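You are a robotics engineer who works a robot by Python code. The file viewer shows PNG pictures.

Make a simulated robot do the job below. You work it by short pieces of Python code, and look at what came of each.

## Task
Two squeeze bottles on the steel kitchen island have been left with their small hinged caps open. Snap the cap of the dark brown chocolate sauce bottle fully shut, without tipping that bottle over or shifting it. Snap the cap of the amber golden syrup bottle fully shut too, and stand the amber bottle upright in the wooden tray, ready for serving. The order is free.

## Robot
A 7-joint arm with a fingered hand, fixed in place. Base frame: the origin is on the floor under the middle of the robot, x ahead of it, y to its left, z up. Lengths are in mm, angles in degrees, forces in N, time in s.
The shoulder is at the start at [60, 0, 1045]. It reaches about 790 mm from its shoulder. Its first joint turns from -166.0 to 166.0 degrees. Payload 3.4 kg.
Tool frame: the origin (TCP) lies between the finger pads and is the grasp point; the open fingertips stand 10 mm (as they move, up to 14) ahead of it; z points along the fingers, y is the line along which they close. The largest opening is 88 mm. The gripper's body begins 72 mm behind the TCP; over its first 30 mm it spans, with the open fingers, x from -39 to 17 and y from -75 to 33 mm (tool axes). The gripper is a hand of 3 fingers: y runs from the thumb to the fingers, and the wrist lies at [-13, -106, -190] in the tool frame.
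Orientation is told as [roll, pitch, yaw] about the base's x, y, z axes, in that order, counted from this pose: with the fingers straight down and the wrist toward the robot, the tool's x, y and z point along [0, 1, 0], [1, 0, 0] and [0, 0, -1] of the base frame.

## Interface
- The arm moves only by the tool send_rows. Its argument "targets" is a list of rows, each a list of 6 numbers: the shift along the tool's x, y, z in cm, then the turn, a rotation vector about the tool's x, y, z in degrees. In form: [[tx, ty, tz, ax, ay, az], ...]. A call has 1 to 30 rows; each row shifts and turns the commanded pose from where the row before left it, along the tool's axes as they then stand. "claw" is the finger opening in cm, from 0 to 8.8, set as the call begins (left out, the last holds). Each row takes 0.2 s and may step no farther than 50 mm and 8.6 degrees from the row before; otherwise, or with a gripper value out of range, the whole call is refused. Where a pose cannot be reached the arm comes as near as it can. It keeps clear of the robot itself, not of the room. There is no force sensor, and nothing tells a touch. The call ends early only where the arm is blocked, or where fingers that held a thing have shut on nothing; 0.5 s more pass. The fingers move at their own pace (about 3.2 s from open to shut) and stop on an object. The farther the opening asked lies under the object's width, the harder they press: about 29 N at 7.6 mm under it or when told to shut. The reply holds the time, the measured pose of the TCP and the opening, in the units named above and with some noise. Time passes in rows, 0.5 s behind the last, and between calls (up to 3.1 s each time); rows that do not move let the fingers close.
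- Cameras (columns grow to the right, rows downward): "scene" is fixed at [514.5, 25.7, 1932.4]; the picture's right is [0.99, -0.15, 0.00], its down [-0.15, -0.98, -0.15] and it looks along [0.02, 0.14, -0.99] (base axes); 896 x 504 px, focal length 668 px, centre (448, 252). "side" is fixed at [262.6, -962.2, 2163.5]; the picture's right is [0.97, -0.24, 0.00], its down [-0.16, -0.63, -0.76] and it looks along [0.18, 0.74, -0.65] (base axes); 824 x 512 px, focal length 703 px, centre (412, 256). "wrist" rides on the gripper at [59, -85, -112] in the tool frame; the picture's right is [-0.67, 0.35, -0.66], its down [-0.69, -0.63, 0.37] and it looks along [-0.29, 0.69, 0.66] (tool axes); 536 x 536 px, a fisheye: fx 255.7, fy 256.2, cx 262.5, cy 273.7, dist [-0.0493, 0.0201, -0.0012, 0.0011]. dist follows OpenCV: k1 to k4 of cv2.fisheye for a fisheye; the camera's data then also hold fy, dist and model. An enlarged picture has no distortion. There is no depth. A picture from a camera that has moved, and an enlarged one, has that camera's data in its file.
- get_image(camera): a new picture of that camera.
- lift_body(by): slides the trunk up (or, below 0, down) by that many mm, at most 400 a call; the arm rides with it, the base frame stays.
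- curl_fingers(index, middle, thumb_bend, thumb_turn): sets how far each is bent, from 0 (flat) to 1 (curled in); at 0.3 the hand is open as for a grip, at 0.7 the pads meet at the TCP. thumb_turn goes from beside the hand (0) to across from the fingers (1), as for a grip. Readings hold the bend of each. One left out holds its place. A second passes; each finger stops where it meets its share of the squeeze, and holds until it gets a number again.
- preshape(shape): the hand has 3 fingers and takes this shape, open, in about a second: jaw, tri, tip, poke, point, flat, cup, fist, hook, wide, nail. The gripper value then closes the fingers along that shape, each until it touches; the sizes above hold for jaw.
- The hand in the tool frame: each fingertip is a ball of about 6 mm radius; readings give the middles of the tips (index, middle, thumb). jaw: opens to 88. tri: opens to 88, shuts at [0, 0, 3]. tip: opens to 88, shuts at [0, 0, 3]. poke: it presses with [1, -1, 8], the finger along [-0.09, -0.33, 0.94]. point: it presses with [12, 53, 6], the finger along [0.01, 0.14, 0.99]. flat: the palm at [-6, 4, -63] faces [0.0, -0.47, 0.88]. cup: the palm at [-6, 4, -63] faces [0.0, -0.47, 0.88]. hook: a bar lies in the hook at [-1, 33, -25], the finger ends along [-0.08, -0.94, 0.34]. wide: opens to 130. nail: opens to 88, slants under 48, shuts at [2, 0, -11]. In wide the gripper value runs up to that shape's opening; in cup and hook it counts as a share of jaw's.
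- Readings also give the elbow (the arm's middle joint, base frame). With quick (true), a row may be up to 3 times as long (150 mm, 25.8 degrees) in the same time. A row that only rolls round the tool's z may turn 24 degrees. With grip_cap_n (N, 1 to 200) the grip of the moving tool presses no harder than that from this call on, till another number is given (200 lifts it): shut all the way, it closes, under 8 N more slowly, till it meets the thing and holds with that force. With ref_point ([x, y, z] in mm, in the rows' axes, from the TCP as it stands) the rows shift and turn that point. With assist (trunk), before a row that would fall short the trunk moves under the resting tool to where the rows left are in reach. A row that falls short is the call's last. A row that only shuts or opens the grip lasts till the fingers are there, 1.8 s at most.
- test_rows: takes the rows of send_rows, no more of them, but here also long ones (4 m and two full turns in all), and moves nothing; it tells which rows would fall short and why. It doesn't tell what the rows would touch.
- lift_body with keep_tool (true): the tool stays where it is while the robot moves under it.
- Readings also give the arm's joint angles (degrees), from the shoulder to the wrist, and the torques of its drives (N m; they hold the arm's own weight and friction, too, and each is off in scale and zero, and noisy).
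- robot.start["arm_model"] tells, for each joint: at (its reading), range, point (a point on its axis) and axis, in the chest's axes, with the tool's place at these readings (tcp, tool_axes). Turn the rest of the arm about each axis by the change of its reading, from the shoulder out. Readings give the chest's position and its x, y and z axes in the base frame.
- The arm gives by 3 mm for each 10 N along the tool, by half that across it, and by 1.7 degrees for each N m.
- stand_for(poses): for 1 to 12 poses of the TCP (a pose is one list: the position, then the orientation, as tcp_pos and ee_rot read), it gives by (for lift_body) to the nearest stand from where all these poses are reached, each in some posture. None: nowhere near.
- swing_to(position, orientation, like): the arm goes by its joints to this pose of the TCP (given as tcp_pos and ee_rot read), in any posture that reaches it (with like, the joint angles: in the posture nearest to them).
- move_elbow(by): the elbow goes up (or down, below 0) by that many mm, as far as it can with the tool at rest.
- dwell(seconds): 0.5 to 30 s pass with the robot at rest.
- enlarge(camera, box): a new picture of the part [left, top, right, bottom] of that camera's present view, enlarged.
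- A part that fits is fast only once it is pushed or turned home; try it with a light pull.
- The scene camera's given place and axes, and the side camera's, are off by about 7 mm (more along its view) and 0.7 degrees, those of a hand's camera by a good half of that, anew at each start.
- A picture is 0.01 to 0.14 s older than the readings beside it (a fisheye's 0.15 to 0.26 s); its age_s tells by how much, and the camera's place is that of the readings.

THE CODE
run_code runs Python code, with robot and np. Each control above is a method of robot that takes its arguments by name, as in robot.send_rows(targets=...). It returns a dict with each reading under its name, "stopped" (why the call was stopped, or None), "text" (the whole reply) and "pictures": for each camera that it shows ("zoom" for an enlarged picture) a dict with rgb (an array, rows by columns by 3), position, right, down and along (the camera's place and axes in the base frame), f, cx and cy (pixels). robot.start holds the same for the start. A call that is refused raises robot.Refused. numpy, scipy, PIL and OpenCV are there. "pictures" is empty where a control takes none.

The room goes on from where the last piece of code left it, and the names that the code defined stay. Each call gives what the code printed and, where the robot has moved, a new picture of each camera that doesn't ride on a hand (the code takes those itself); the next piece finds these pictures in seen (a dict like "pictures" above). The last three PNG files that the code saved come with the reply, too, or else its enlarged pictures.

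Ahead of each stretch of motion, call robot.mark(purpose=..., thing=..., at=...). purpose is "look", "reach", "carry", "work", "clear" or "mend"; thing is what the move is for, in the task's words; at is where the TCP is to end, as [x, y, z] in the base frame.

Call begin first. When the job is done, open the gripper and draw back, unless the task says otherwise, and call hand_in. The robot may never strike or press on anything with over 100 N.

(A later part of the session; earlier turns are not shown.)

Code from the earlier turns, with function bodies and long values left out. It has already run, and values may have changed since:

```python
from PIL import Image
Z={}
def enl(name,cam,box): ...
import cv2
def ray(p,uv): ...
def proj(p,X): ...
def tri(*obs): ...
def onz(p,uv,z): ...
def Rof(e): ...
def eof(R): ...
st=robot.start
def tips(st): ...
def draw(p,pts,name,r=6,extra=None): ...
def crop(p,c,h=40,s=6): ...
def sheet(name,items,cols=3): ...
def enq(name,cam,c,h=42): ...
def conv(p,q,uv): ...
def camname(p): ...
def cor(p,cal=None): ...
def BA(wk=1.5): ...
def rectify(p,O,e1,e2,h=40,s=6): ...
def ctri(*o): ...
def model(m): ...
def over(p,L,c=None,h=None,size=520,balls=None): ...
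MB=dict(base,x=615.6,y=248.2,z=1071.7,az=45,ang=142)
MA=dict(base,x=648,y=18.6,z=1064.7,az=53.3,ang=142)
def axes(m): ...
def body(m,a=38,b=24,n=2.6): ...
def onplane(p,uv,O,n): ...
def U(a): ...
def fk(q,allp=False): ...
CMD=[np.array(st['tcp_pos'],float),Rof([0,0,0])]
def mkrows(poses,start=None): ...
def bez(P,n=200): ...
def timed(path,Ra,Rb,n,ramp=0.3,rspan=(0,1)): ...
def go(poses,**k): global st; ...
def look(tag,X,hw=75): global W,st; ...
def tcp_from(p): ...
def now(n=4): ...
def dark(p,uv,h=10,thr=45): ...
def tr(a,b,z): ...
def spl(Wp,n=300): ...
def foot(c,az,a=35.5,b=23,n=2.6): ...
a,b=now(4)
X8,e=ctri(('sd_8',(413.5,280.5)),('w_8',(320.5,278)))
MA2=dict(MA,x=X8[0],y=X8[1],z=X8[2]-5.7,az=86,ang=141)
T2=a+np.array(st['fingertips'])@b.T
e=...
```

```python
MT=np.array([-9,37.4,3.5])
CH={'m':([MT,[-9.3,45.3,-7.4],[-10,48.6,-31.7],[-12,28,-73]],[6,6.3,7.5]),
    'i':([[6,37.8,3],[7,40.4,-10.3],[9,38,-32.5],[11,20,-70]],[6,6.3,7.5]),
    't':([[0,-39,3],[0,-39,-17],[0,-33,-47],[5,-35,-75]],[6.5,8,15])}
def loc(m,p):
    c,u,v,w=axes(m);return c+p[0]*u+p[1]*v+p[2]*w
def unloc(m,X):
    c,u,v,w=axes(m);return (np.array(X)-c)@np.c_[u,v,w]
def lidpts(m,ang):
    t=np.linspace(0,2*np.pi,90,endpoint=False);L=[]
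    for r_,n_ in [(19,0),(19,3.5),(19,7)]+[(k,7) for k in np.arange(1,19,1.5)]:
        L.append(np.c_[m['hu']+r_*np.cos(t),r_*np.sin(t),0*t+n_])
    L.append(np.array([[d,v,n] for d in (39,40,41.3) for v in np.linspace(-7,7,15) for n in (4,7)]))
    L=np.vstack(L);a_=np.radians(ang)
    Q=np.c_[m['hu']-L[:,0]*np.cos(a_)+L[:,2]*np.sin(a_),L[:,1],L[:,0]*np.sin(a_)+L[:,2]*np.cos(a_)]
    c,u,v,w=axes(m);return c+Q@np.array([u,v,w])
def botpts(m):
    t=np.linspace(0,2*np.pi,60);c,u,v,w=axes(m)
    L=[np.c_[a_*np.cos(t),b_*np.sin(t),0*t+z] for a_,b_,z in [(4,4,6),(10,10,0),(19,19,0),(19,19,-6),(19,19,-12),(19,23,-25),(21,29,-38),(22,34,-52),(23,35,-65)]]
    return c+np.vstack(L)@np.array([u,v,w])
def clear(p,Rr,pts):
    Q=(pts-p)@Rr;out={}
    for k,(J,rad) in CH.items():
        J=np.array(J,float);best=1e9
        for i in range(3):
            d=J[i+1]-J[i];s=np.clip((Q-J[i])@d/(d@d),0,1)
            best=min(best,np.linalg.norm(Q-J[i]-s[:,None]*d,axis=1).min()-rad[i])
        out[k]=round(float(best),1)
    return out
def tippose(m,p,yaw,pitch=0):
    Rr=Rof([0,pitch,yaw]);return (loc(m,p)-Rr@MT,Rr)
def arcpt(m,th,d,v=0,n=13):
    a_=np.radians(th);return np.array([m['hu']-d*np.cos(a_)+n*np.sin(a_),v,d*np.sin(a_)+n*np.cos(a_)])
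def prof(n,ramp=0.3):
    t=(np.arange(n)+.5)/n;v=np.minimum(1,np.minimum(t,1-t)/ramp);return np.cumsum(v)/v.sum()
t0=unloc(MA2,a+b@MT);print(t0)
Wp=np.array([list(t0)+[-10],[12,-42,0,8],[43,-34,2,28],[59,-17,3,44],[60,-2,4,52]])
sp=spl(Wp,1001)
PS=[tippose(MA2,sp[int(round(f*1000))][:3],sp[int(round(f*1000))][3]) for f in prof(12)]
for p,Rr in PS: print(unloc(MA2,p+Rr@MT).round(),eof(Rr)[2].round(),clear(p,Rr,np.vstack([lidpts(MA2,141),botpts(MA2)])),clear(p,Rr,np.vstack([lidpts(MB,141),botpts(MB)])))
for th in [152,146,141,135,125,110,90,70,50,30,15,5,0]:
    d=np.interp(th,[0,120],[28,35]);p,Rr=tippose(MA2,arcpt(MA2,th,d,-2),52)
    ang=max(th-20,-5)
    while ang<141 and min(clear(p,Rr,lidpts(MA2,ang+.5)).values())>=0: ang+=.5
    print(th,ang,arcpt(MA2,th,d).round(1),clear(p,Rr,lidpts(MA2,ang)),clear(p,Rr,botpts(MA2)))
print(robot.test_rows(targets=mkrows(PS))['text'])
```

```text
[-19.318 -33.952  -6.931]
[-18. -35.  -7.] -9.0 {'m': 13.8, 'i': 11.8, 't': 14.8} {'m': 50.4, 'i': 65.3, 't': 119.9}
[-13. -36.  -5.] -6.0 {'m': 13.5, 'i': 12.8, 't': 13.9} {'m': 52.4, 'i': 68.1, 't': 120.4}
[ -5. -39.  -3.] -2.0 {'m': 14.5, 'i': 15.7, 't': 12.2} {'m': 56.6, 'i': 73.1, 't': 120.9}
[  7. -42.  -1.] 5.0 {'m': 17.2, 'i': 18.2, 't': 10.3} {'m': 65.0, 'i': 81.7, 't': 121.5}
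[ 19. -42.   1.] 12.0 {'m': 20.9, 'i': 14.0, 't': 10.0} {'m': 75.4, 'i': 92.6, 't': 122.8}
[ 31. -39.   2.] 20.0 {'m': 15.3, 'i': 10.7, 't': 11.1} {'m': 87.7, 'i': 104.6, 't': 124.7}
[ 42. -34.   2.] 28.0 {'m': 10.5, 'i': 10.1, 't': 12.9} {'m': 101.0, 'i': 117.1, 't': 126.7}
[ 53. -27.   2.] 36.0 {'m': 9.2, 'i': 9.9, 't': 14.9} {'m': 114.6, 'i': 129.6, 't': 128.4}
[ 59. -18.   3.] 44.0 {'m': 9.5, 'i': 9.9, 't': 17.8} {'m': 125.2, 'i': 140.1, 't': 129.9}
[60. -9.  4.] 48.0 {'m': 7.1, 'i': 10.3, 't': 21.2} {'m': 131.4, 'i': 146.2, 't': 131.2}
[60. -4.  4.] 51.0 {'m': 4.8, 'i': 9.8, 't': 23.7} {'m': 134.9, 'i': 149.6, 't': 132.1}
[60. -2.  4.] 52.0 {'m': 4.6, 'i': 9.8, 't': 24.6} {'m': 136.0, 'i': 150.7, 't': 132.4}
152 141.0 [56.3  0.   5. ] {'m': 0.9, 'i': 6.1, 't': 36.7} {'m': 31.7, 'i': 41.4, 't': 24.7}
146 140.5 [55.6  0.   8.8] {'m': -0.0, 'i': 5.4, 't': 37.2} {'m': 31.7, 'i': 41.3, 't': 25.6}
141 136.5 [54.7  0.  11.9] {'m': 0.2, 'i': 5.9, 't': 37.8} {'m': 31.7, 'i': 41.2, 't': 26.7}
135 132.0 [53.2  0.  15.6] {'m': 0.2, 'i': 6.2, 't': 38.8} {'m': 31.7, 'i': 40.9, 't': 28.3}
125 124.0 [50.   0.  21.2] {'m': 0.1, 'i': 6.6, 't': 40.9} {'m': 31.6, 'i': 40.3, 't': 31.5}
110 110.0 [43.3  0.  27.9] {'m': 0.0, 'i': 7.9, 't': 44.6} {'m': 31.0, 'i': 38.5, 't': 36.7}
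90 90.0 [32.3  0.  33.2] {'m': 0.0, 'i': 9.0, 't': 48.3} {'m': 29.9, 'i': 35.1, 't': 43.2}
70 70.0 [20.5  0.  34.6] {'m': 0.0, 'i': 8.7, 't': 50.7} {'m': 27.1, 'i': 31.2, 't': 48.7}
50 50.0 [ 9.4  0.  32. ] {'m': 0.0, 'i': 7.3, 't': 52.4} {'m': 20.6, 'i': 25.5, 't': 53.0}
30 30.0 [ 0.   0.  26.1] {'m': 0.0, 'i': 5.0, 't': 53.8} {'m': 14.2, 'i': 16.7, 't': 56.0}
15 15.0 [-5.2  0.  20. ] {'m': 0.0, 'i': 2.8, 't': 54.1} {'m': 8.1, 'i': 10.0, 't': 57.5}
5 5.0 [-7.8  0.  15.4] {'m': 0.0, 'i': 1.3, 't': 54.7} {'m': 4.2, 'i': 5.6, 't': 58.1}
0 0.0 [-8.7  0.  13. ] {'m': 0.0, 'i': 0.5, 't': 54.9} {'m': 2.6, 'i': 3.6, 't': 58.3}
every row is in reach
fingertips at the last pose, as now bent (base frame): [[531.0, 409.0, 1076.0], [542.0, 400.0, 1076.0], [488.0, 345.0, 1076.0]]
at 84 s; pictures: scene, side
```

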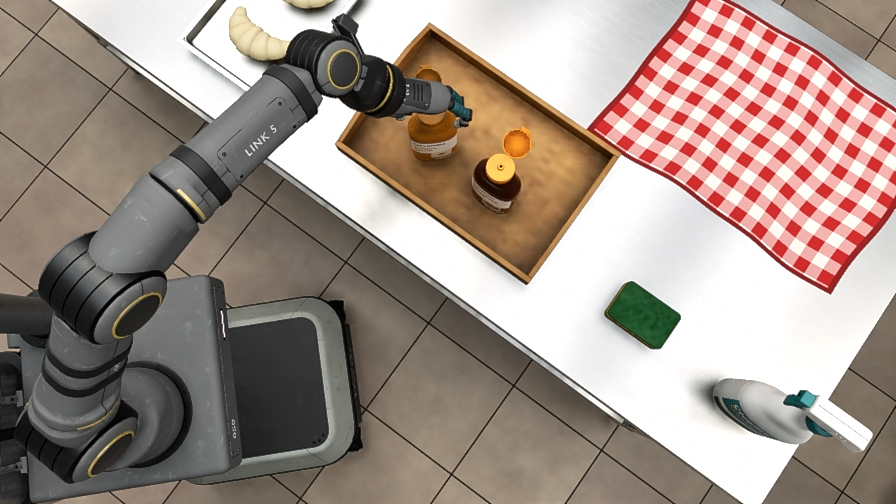

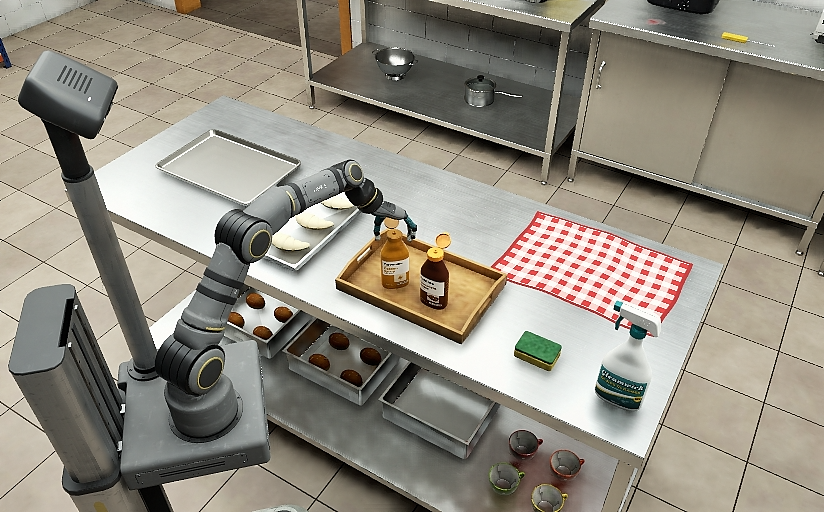

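```python
OFF=np.array([1.4,1.0,-0.3])
PS=[tippose(MA2,sp[int(round(f*1000))][:3],sp[int(round(f*1000))][3]) for f in prof(14)]
robot.mark(purpose='reach',thing='cap of the amber golden syrup bottle',at=[float(x) for x in PS[-1][0]])
r=go([(p-OFF,Rr) for p,Rr in PS])
def check(tag,m,ang=None,hw=70,ctr=(18,0,12),span=48):
    global a,b,T2
    a,b=now(4);a,b=now(1)
    T2=a+np.array(st['fingertips'])@b.T
    print('tcp',a.round(1),eof(b).round(1),'err',(a-CMD[0]).round(1),'tips',unloc(m,T2).round(1).tolist())
    X=loc(m,ctr);look(tag,X,hw)
    mm=dict(m,ang=m['ang'] if ang is None else ang)
    its=[];its2=[]
    for n in ['w_','sd_','sc_']:
        p=cor(Z[n+tag]);h=span*p['f']/((X-p['position'])@p['along'])
        its.append(over(Z[n+tag],model(mm),c=proj(p,X)[0],h=h,size=560,balls=T2))
        its2.append(over(Z[n+tag],[np.array([X,X])],c=proj(p,X)[0],h=h,size=560))
    sheet('v',its2+its)
check('9',MA2)
```

```text
t: 87.0
tcp_pos: [511.0, 373.7, 1080.1]
ee_rot: [0.1, 0.1, 52.0]
opening: 64.8
shape: jaw
bend: [0.41, 0.41, 0.4, 0.99]
fingertips: [[4.5, 37.8, 3.0], [-9.8, 38.0, 3.0], [-0.3, -39.2, 3.0]]
joint angles: [-16.6, 37.8, 30.4, 68.5, -12.3, 41.7, -9.8]
joint torques: [-0.83, -12.14, 1.89, -5.48, -0.01, -0.59, -0.05]
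elbow: [232.6, 66.6, 1300.2]
joints allow a turn about the tool's z of: [80.0, -40.0]
trunk travel left (down, up): [-588.0, 2.0]
chest position: [-0.3, 0.7, 1112.3]
chest axes: [[1.0, 0.0, 0.0001], [0.0, 1.0, -0.001], [-0.0001, 0.001, 1.0]]
stopped None cmd [ 508.   375.4 1078.6] [ 0.  0. 52.] err [ 3.  -1.7  1.5]
tcp [ 508.2  374.8 1077.2] [ 0.   0.2 52. ] err [ 0.2 -0.6 -1.4] tips [[66.5, 9.9, 3.3], [58.4, -1.9, 3.3], [1.0, 50.6, 3.5]]
at 88 s; pictures: scene, side, v.png
```

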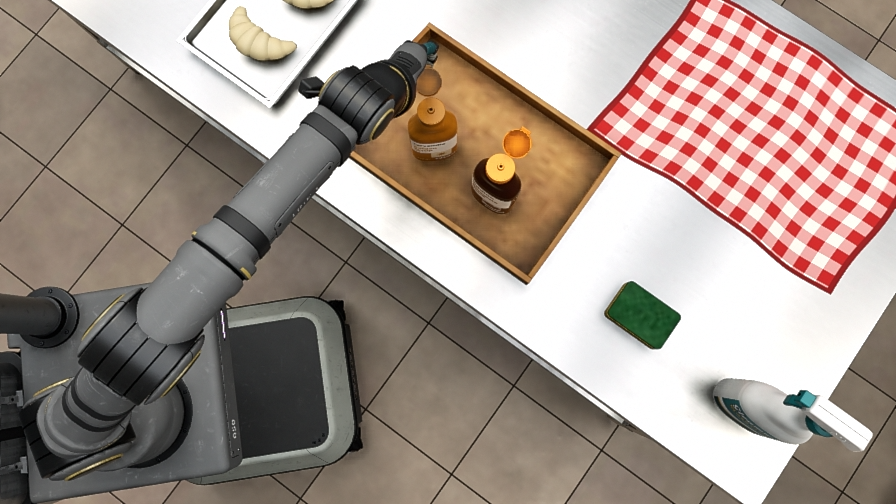

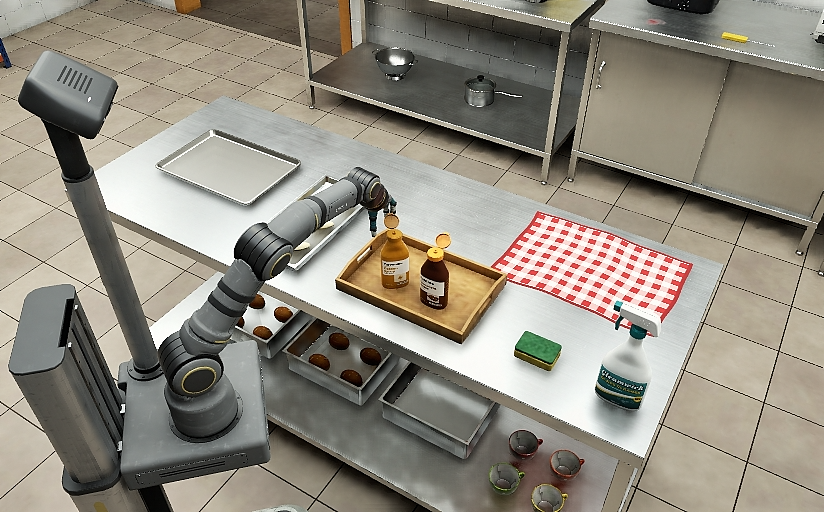

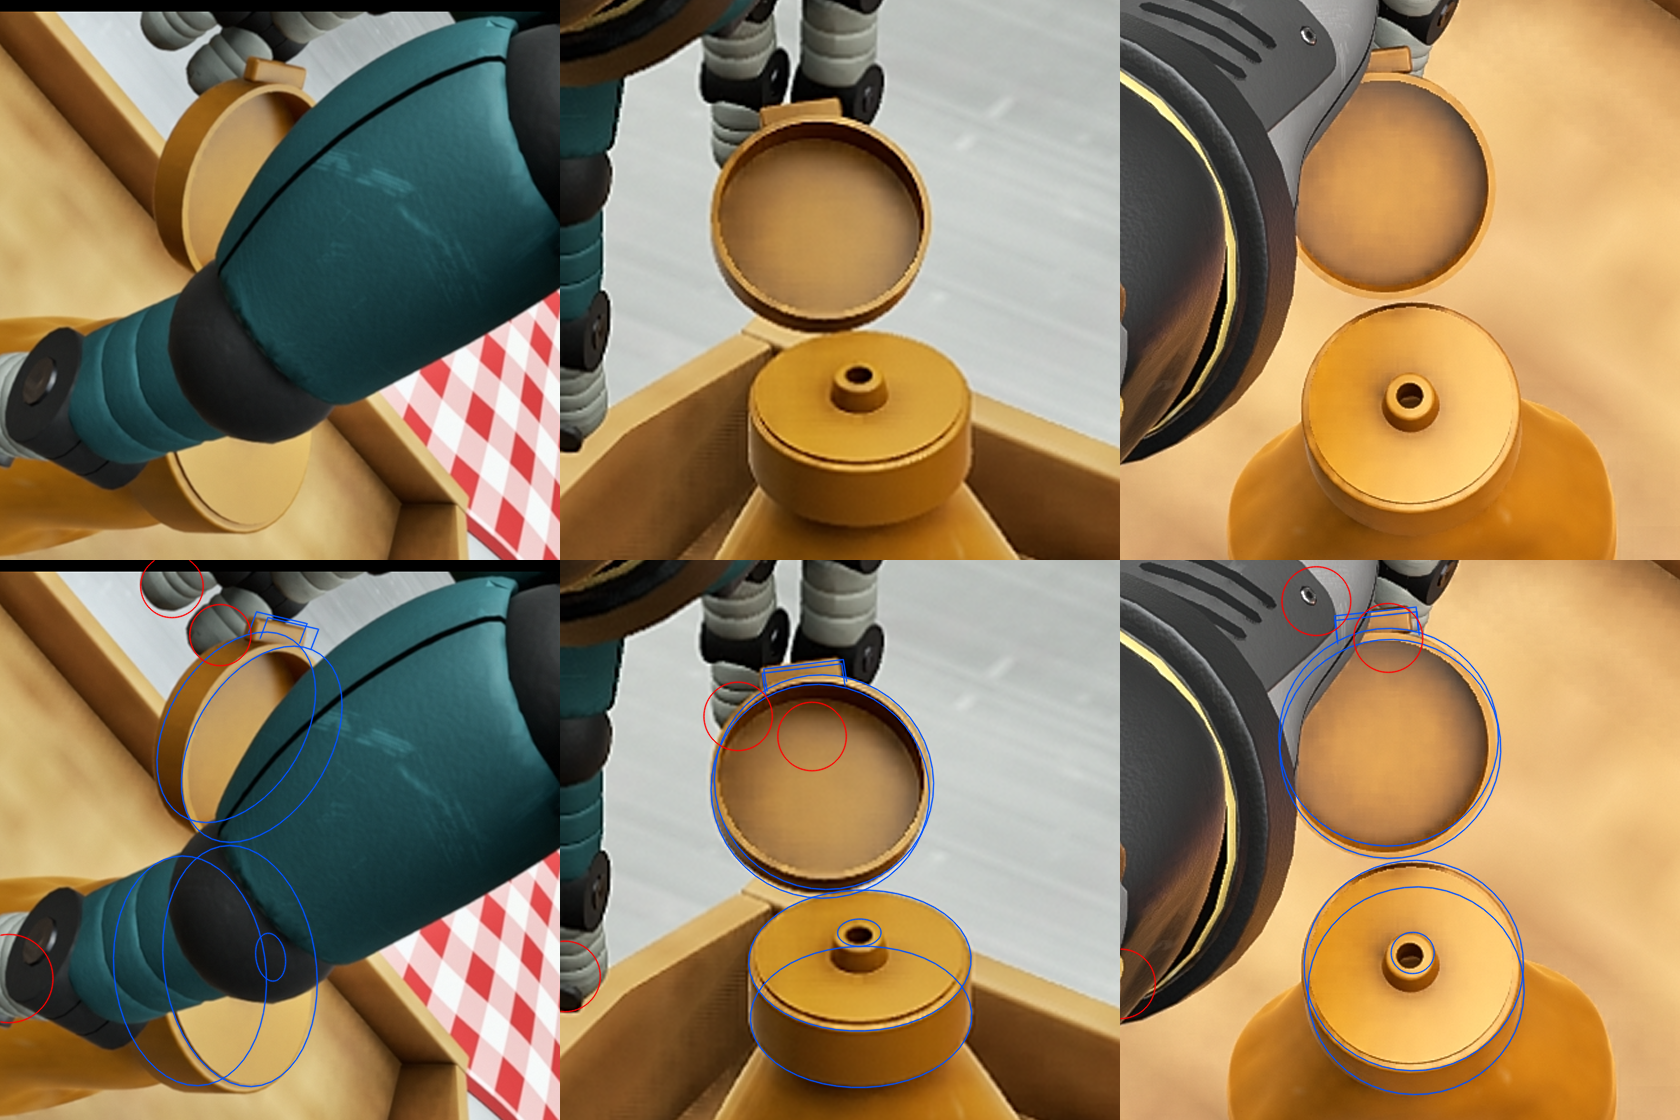

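```python
OFF=np.array([0.8,-0.3,-1.0])
def arcposes(m,ths,yaw,pitch=0):
    return [tippose(m,arcpt(m,th,np.interp(th,[0,120],[28,35]),-2),yaw,pitch) for th in ths]
robot.mark(purpose='work',thing='cap of the amber golden syrup bottle',at=[float(x) for x in arcposes(MA2,[0],52)[0][0]])
r=go([(p-OFF,Rr) for p,Rr in arcposes(MA2,[149,143,135,126,117,108,100,95],52)])
check('10',MA2,95)
```

```text
t: 90.5
tcp_pos: [510.5, 350.0, 1108.3]
ee_rot: [0.0, -0.1, 51.9]
opening: 64.8
shape: jaw
bend: [0.41, 0.41, 0.4, 0.99]
fingertips: [[4.5, 37.8, 3.0], [-9.8, 38.0, 3.0], [-0.3, -39.2, 3.0]]
joint angles: [-12.3, 33.4, 32.3, 70.2, -9.5, 44.6, -12.8]
joint torques: [0.23, -12.19, 2.21, -4.93, 0.11, -0.51, -0.13]
elbow: [219.8, 50.9, 1309.6]
joints allow a turn about the tool's z of: [90.0, -40.0]
trunk travel left (down, up): [-588.0, 2.0]
chest position: [-0.4, 0.7, 1112.3]
chest axes: [[1.0, 0.0, 0.0001], [0.0, 1.0, -0.001], [-0.0001, 0.001, 1.0]]
stopped None cmd [ 507.5  351.9 1107.6] [ 0.  0. 52.] err [ 3.  -1.9  0.7]
tcp [ 509.4  350.1 1106.3] [-0.1  0.1 52. ] err [ 1.9 -1.8 -1.2] tips [[41.9, 7.6, 32.5], [33.7, -4.1, 32.5], [-23.6, 48.4, 32.6]]
at 92 s; pictures: scene, side, v.png
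```

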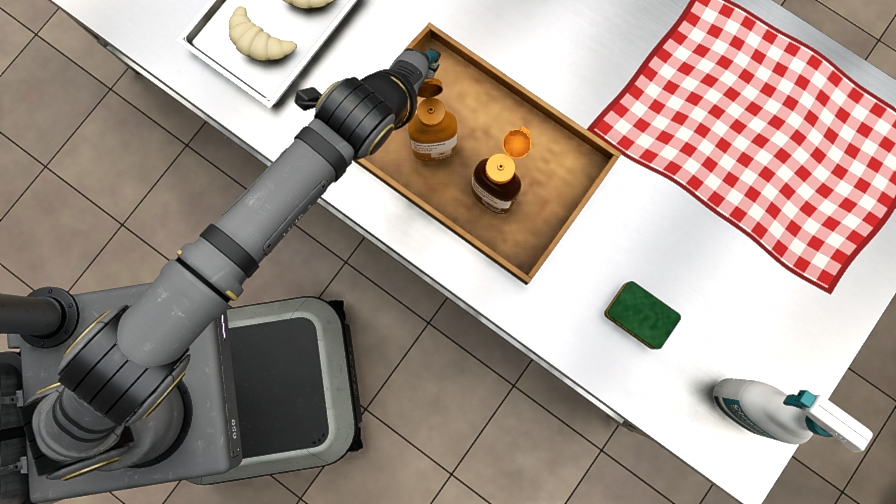

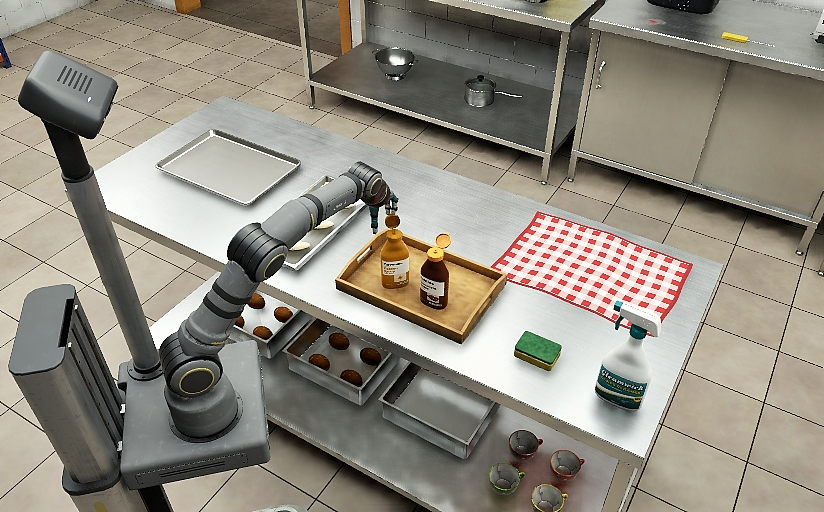

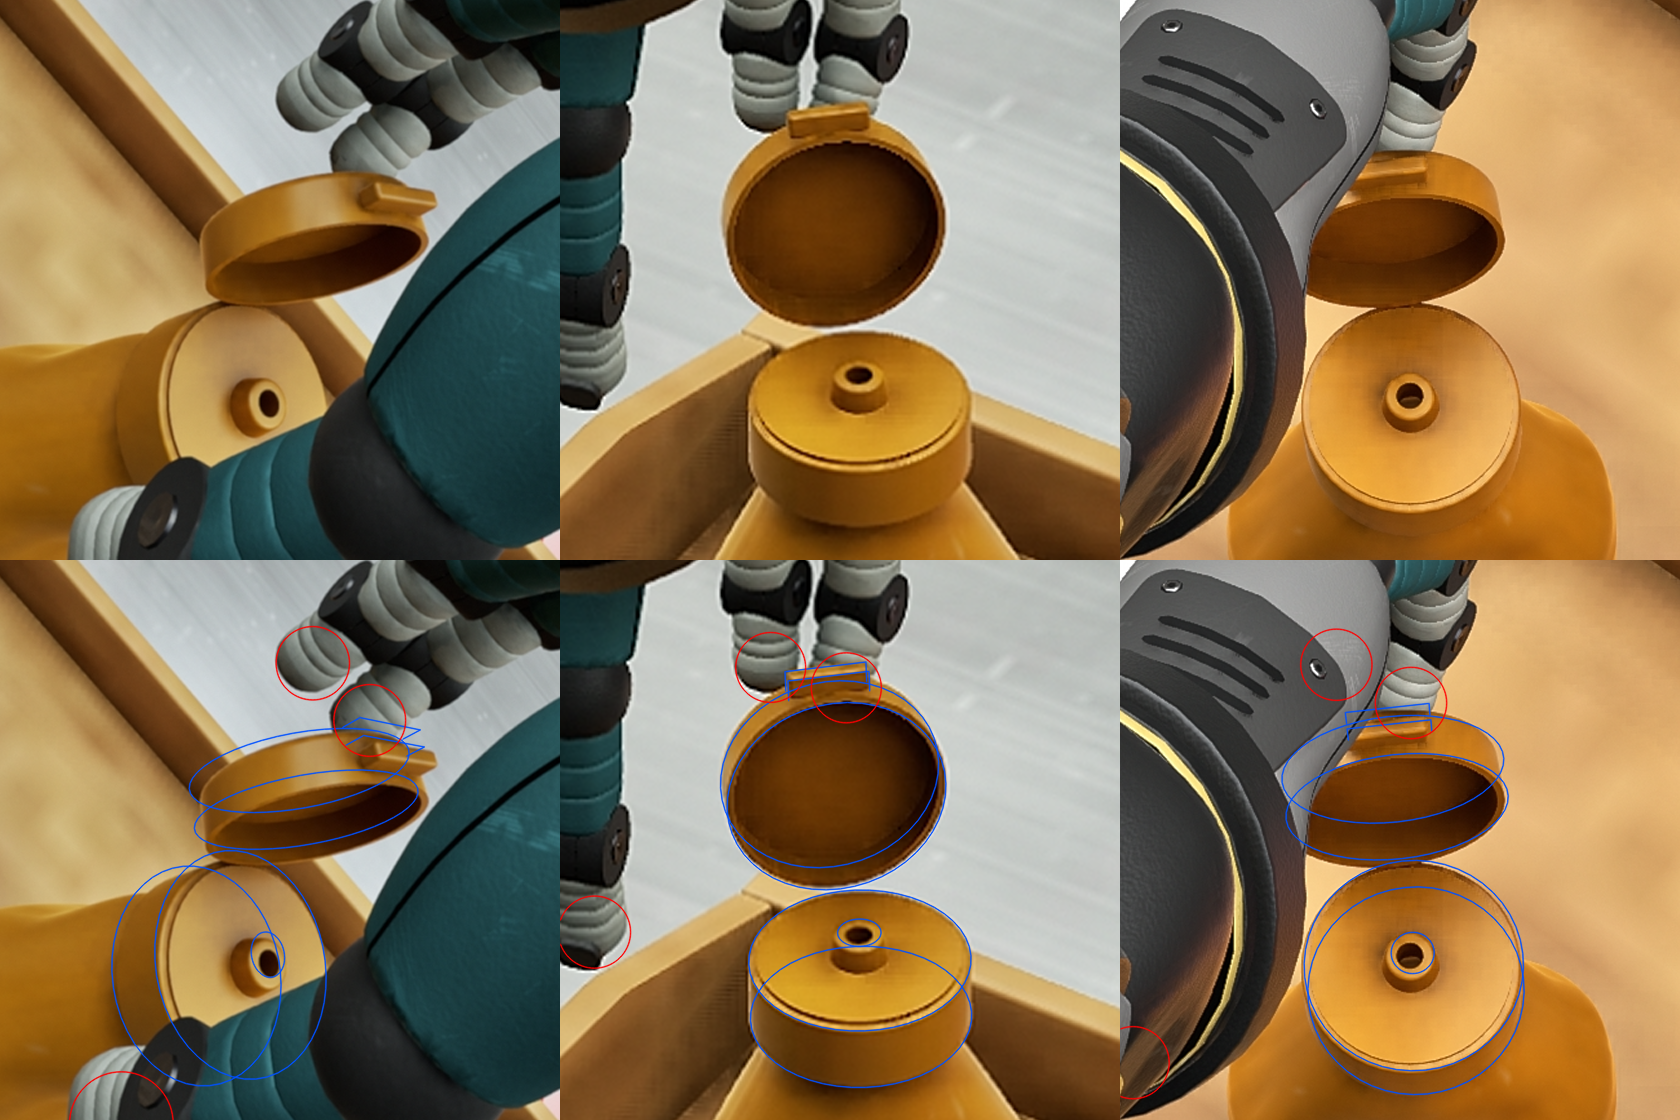

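```python
OFF=np.array([1.2,-0.6,-0.8])
r=go([(p-OFF,Rr) for p,Rr in arcposes(MA2,[89,79,68,57,46,35,25,16,9,4],52)])
check('11',MA2,4,hw=55,ctr=(0,0,5),span=36)
```

```text
t: 97.2
tcp_pos: [508.5, 307.6, 1092.7]
ee_rot: [-0.1, -0.3, 51.8]
opening: 64.8
shape: jaw
bend: [0.41, 0.41, 0.4, 0.99]
fingertips: [[4.5, 37.8, 3.0], [-8.8, 38.5, 2.8], [-0.3, -39.2, 3.0]]
joint angles: [-3.2, 28.4, 35.1, 81.4, -4.3, 39.5, -19.7]
joint torques: [0.42, -8.7, 1.45, -3.67, -0.01, -0.1, -0.14]
elbow: [207.6, 26.2, 1323.5]
joints allow a turn about the tool's z of: [110.0, -60.0]
trunk travel left (down, up): [-588.0, 2.0]
chest position: [0.0, 1.3, 1111.8]
chest axes: [[1.0, 0.0, 0.0004], [0.0, 1.0, -0.0008], [-0.0004, 0.0008, 1.0]]
stopped None cmd [ 505.2  309.1 1090. ] [ 0.  0. 52.] err [ 3.3 -1.5  2.7]
tcp [ 507.2  306.3 1090.2] [-0.1 -0.2 51.9] err [ 2.  -2.9  0.2] tips [[-2.1, 7.8, 16.6], [-9.2, -3.4, 16.8], [-67.4, 48.7, 16.3]]
at 98 s; pictures: scene, side, v.png
```

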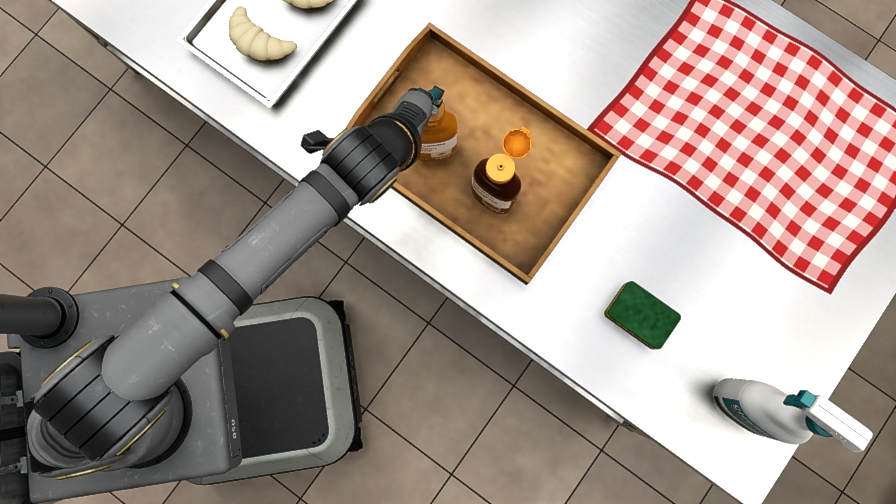

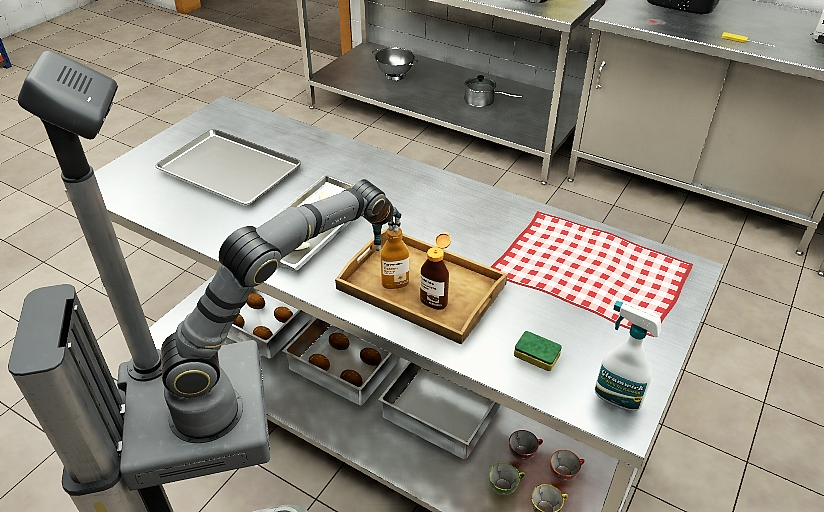

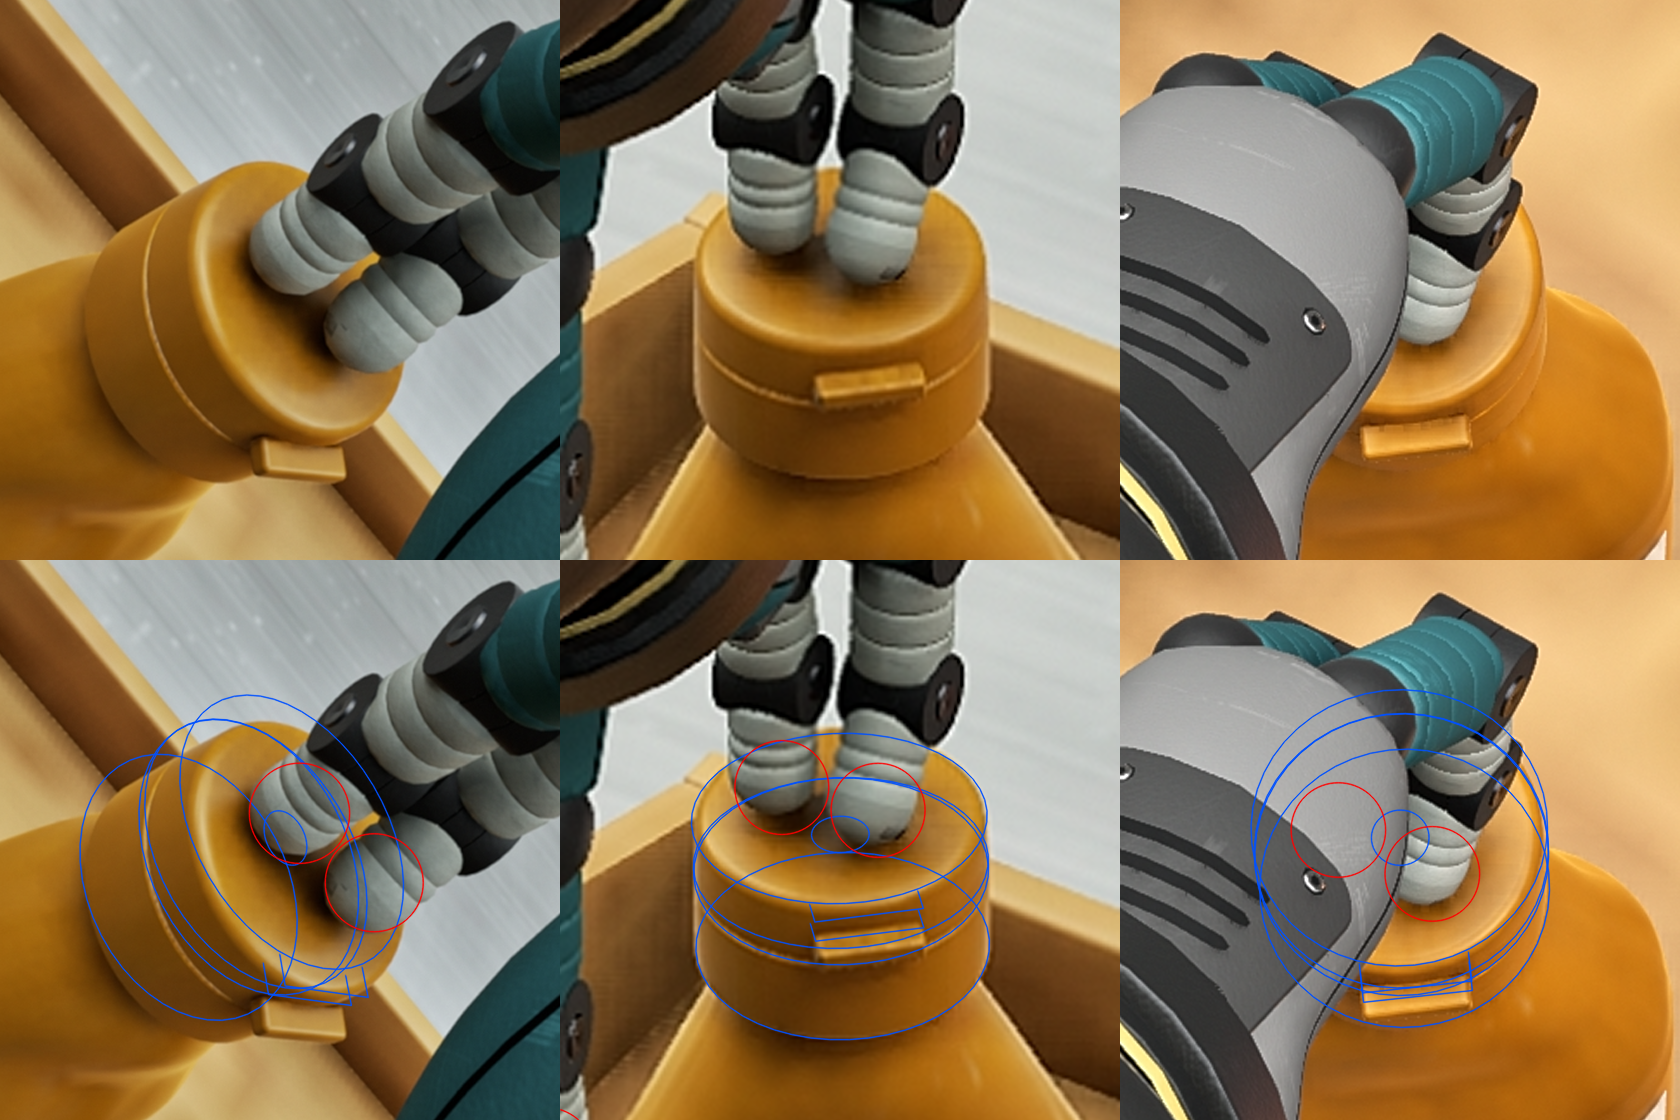

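```python
def seam(tag,m):
    X=loc(m,(-14,10,1));W_=robot.get_image(camera='wrist')['pictures']['wrist']
    p=enq('seam'+tag,'wrist',proj(cor(W_),X)[0],44)
    return p['rgb']
def sdcrop(tag,m,n='sd_',size=536):
    X=loc(m,(0,0,0));p=cor(Z[n+tag]);return over(Z[n+tag],[np.array([X,X])],c=proj(p,X)[0],h=26*p['f']/((X-p['position'])@p['along']),size=size)
def fz(r,r0):
    p,Rt,pts,axs=fk(r['joint angles'],True);X=p+Rt@MT
    J=np.array([np.cross(axs[i],X-pts[i])[2] for i in range(7)])/1000
    d=np.array(r['joint torques'])-r0['joint torques']
    return (-d/J)[[1,3,5]].round(1)
s11=seam('11',MA2);r11=st
r=go([(CMD[0]-[0,0,k],CMD[1]) for k in (1.3,2.7,4)])
print('dF',fz(r,r11))
check('12',MA2,0,hw=55,ctr=(0,0,5),span=36)
s12=seam('12',MA2)
sheet('seam',[s11,s12,sdcrop('11',MA2),sdcrop('12',MA2)],2)
```

```text
t: 102.8
tcp_pos: [507.2, 308.3, 1092.1]
ee_rot: [-0.2, -0.6, 52.0]
opening: 64.7
shape: jaw
bend: [0.41, 0.41, 0.4, 0.99]
fingertips: [[4.5, 37.8, 3.0], [-10.2, 38.3, 2.7], [-0.3, -39.2, 3.0]]
joint angles: [-3.0, 28.2, 35.2, 82.0, -4.2, 38.6, -19.7]
joint torques: [-0.23, -7.16, 1.28, -1.18, -0.13, 0.58, -0.08]
elbow: [204.3, 24.9, 1328.5]
joints allow a turn about the tool's z of: [110.0, -60.0]
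trunk travel left (down, up): [-588.0, 2.0]
chest position: [-0.2, 1.0, 1111.9]
chest axes: [[1.0, 0.0, 0.0007], [0.0, 1.0, -0.0005], [-0.0007, 0.0005, 1.0]]
stopped None cmd [ 505.2  309.1 1086. ] [ 0.  0. 52.] err [ 2.  -0.8  6.1]
dF [3.1 5.8 5. ]
tcp [ 504.6  306.9 1091. ] [-0.3 -0.7 51.7] err [-0.6 -2.2  5. ] tips [[-1.5, 10.3, 17.7], [-9.7, -1.9, 18.0], [-66.8, 51.4, 16.7]]
at 105 s; pictures: scene, side, v.png, seam.png
```

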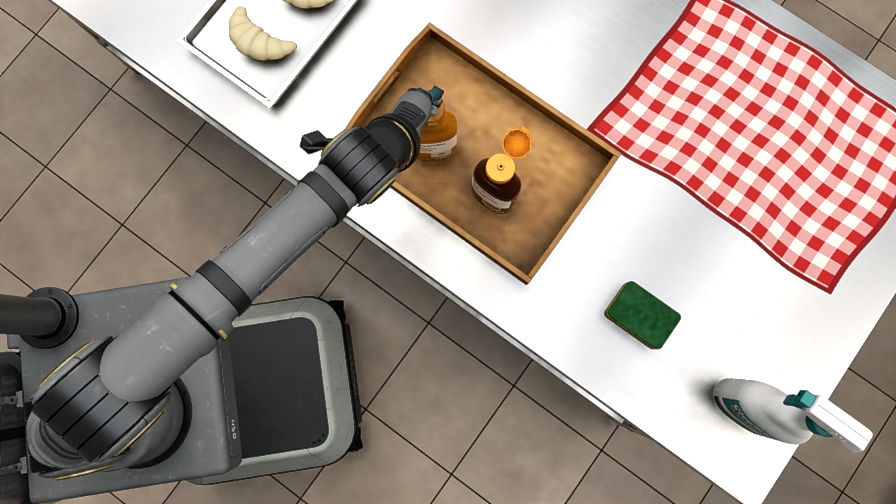

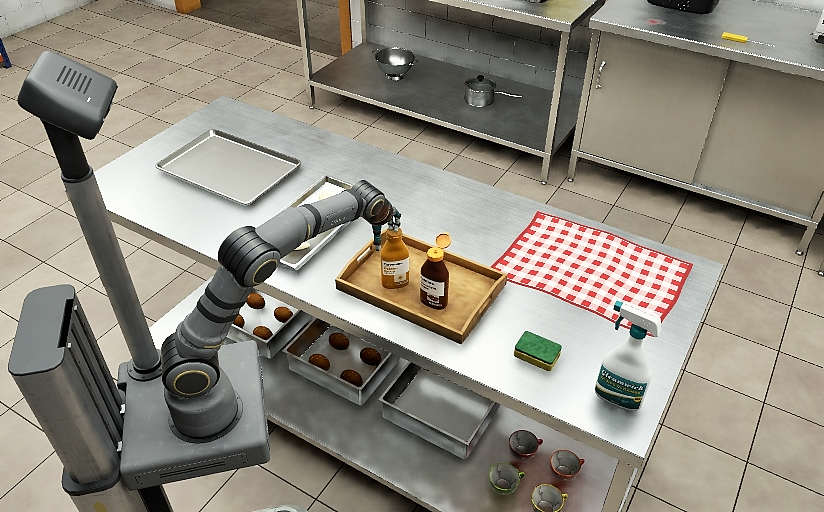

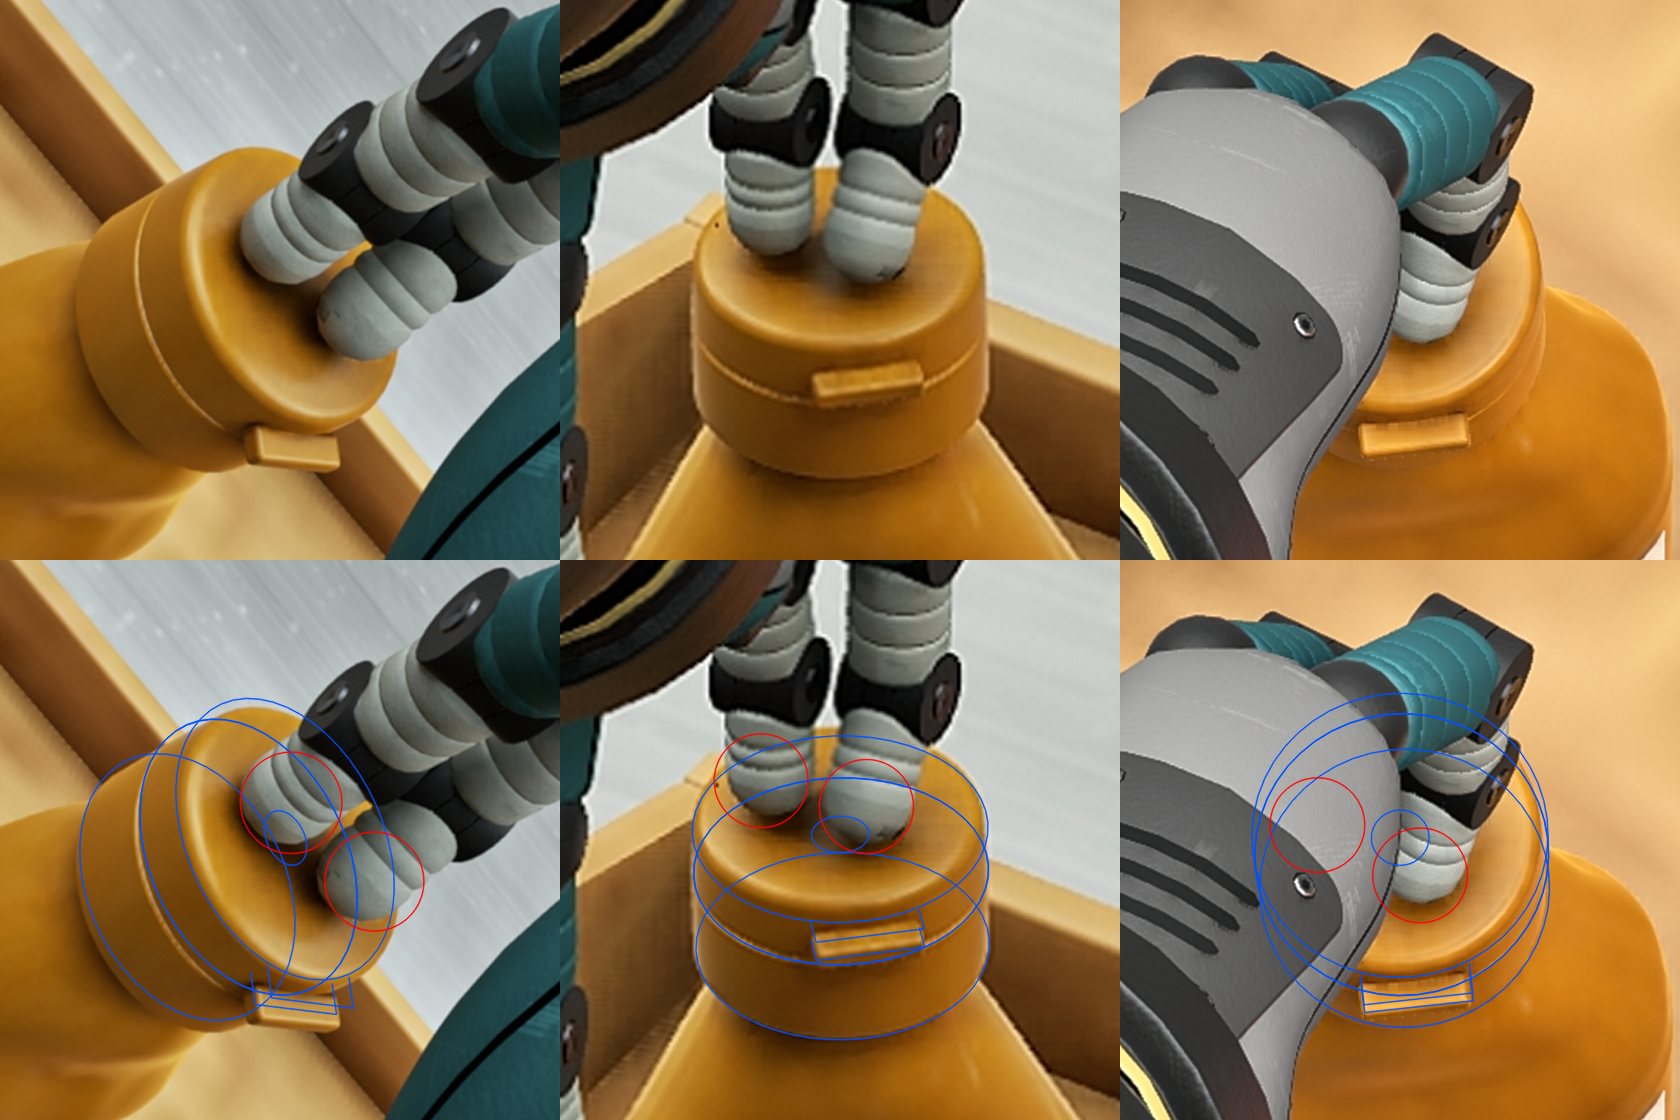

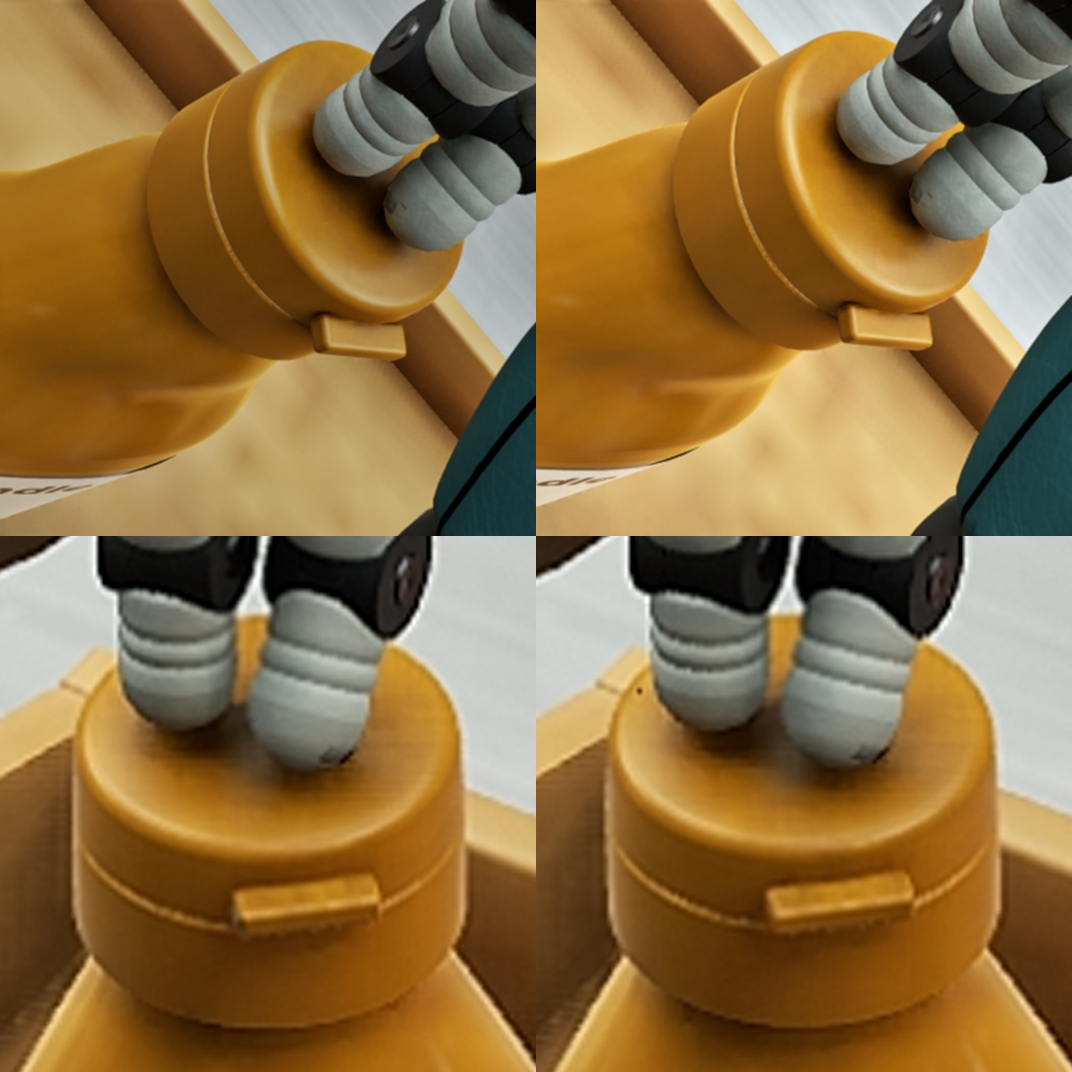

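```python
def unwrap(p,m,a0,a1,R=19,s=24,dc=(0,0,0)):
    p=cor(p);A,H=np.meshgrid(np.radians(np.linspace(a0,a1,1200)),np.arange(14,-16,-1/s))
    c,u,v,w=axes(m);X=loc(m,dc)+R*np.cos(A).reshape(-1,1)*u+R*np.sin(A).reshape(-1,1)*v+H.reshape(-1,1)*w
    uv=proj(p,X).astype(np.float32).reshape(*A.shape,2)
    o=cv2.remap(p['rgb'],uv[...,0],uv[...,1],cv2.INTER_CUBIC)
    for z in range(-15,14,5): cv2.putText(o,str(z),(0,int((14-z)*s)+4),0,0.5,(0,0,255),1)
    for an in range(int(a0/10+1)*10,a1,10): cv2.putText(o,str(an),(int((an-a0)/(a1-a0)*1200)-10,14),0,0.45,(0,0,255),1)
    return o
print(unloc(MA2,cor(Z['seam12'])['position']))
sheet('uw',[unwrap(Z['seam12'],MA2,50,220),unwrap(Z['sd_12'],MA2,85,255)],1)
```

```text
[-67.904 130.481 132.495]
at 105 s; pictures: uw.png
```

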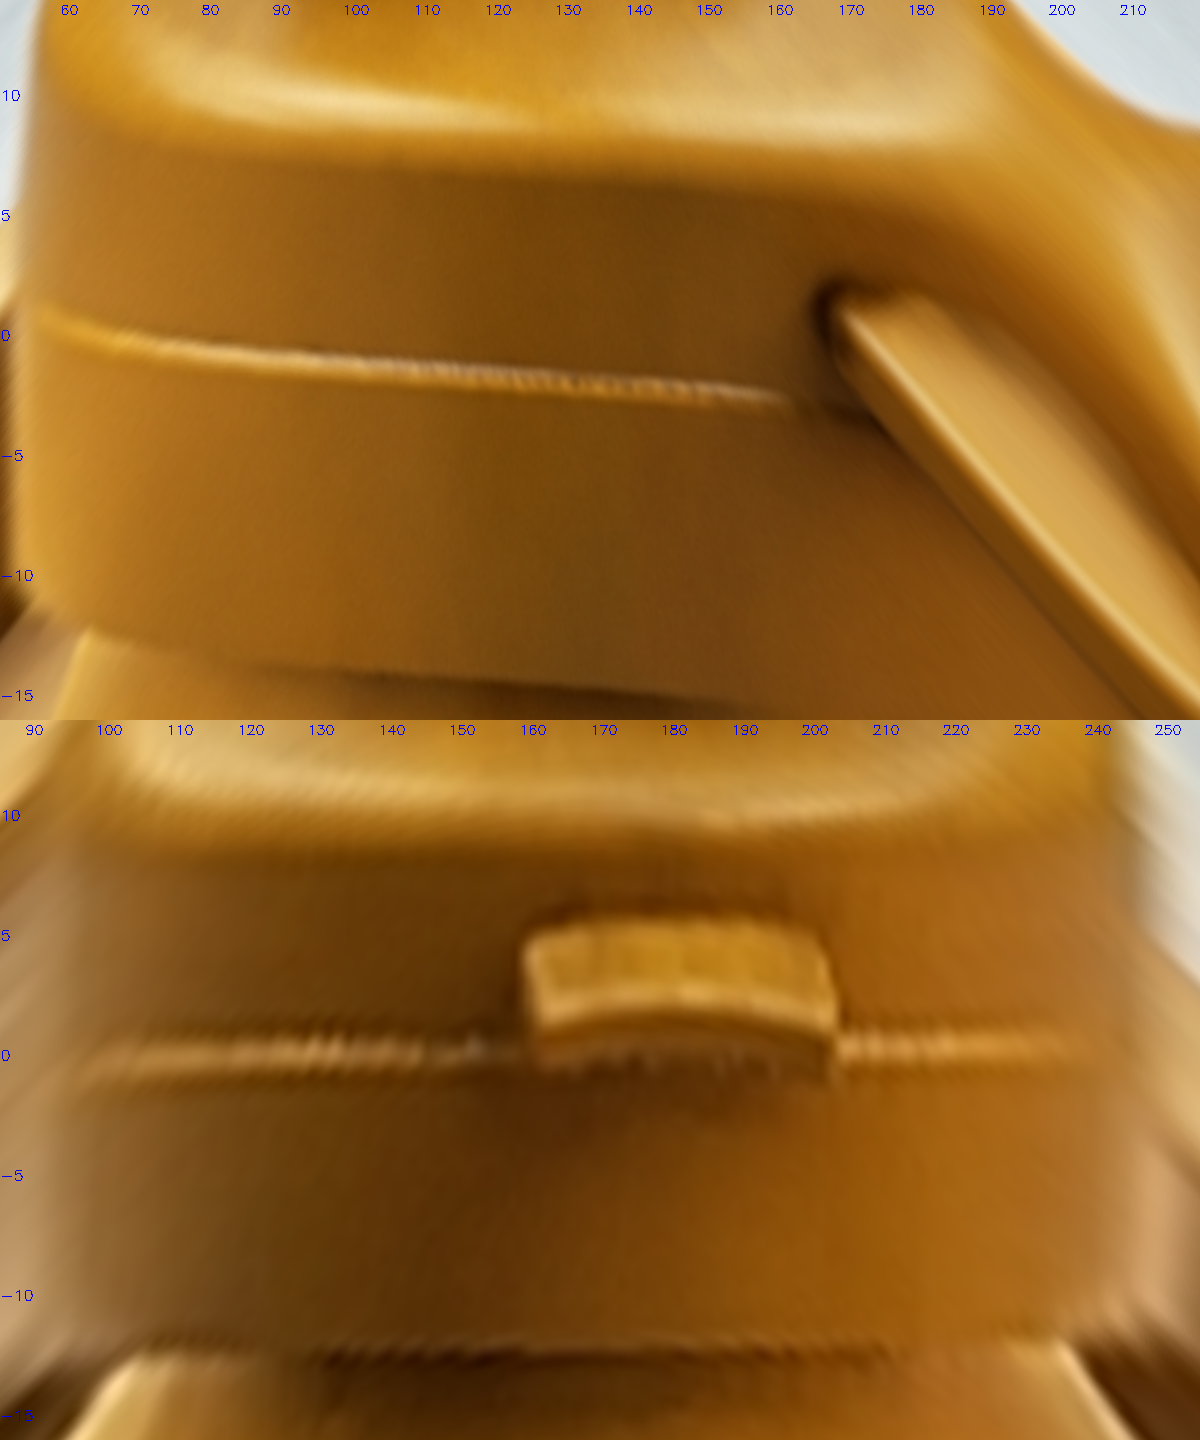

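```python
r=go([(CMD[0]-[0,0,k],CMD[1]) for k in (1.7,3.4,5)])
print('dF',fz(r,r11))
check('13',MA2,0,hw=55,ctr=(0,0,5),span=36)
s13=seam('13',MA2)
sheet('seam',[s12,s13,sdcrop('12',MA2),sdcrop('13',MA2)],2)
```

```text
t: 109.6
tcp_pos: [508.1, 309.3, 1090.5]
ee_rot: [-0.4, -1.5, 51.7]
opening: 64.2
shape: jaw
bend: [0.41, 0.42, 0.4, 0.99]
fingertips: [[4.5, 37.8, 3.0], [-9.2, 37.4, 3.0], [-0.3, -39.2, 3.0]]
joint angles: [-2.9, 28.0, 35.3, 82.8, -4.1, 37.2, -19.9]
joint torques: [-0.53, -3.05, 0.61, 1.98, -0.25, 1.46, -0.16]
elbow: [204.3, 24.9, 1328.5]
joints allow a turn about the tool's z of: [110.0, -60.0]
trunk travel left (down, up): [-588.0, 2.0]
chest position: [-1.3, 0.1, 1111.5]
chest axes: [[1.0, 0.0, 0.0013], [0.0, 1.0, 0.0], [-0.0013, 0.0, 1.0]]
stopped None cmd [ 505.2  309.1 1081. ] [ 0.  0. 52.] err [2.9 0.2 9.5]
dF [11.4 13.1 11.2]
tcp [ 505.7  307.  1089. ] [-0.5 -1.5 51.7] err [ 0.5 -2.2  8. ] tips [[-1.5, 9.1, 16.2], [-9.8, -1.7, 16.3], [-66.7, 50.3, 14.3]]
at 112 s; pictures: scene, side, v.png, seam.png
```

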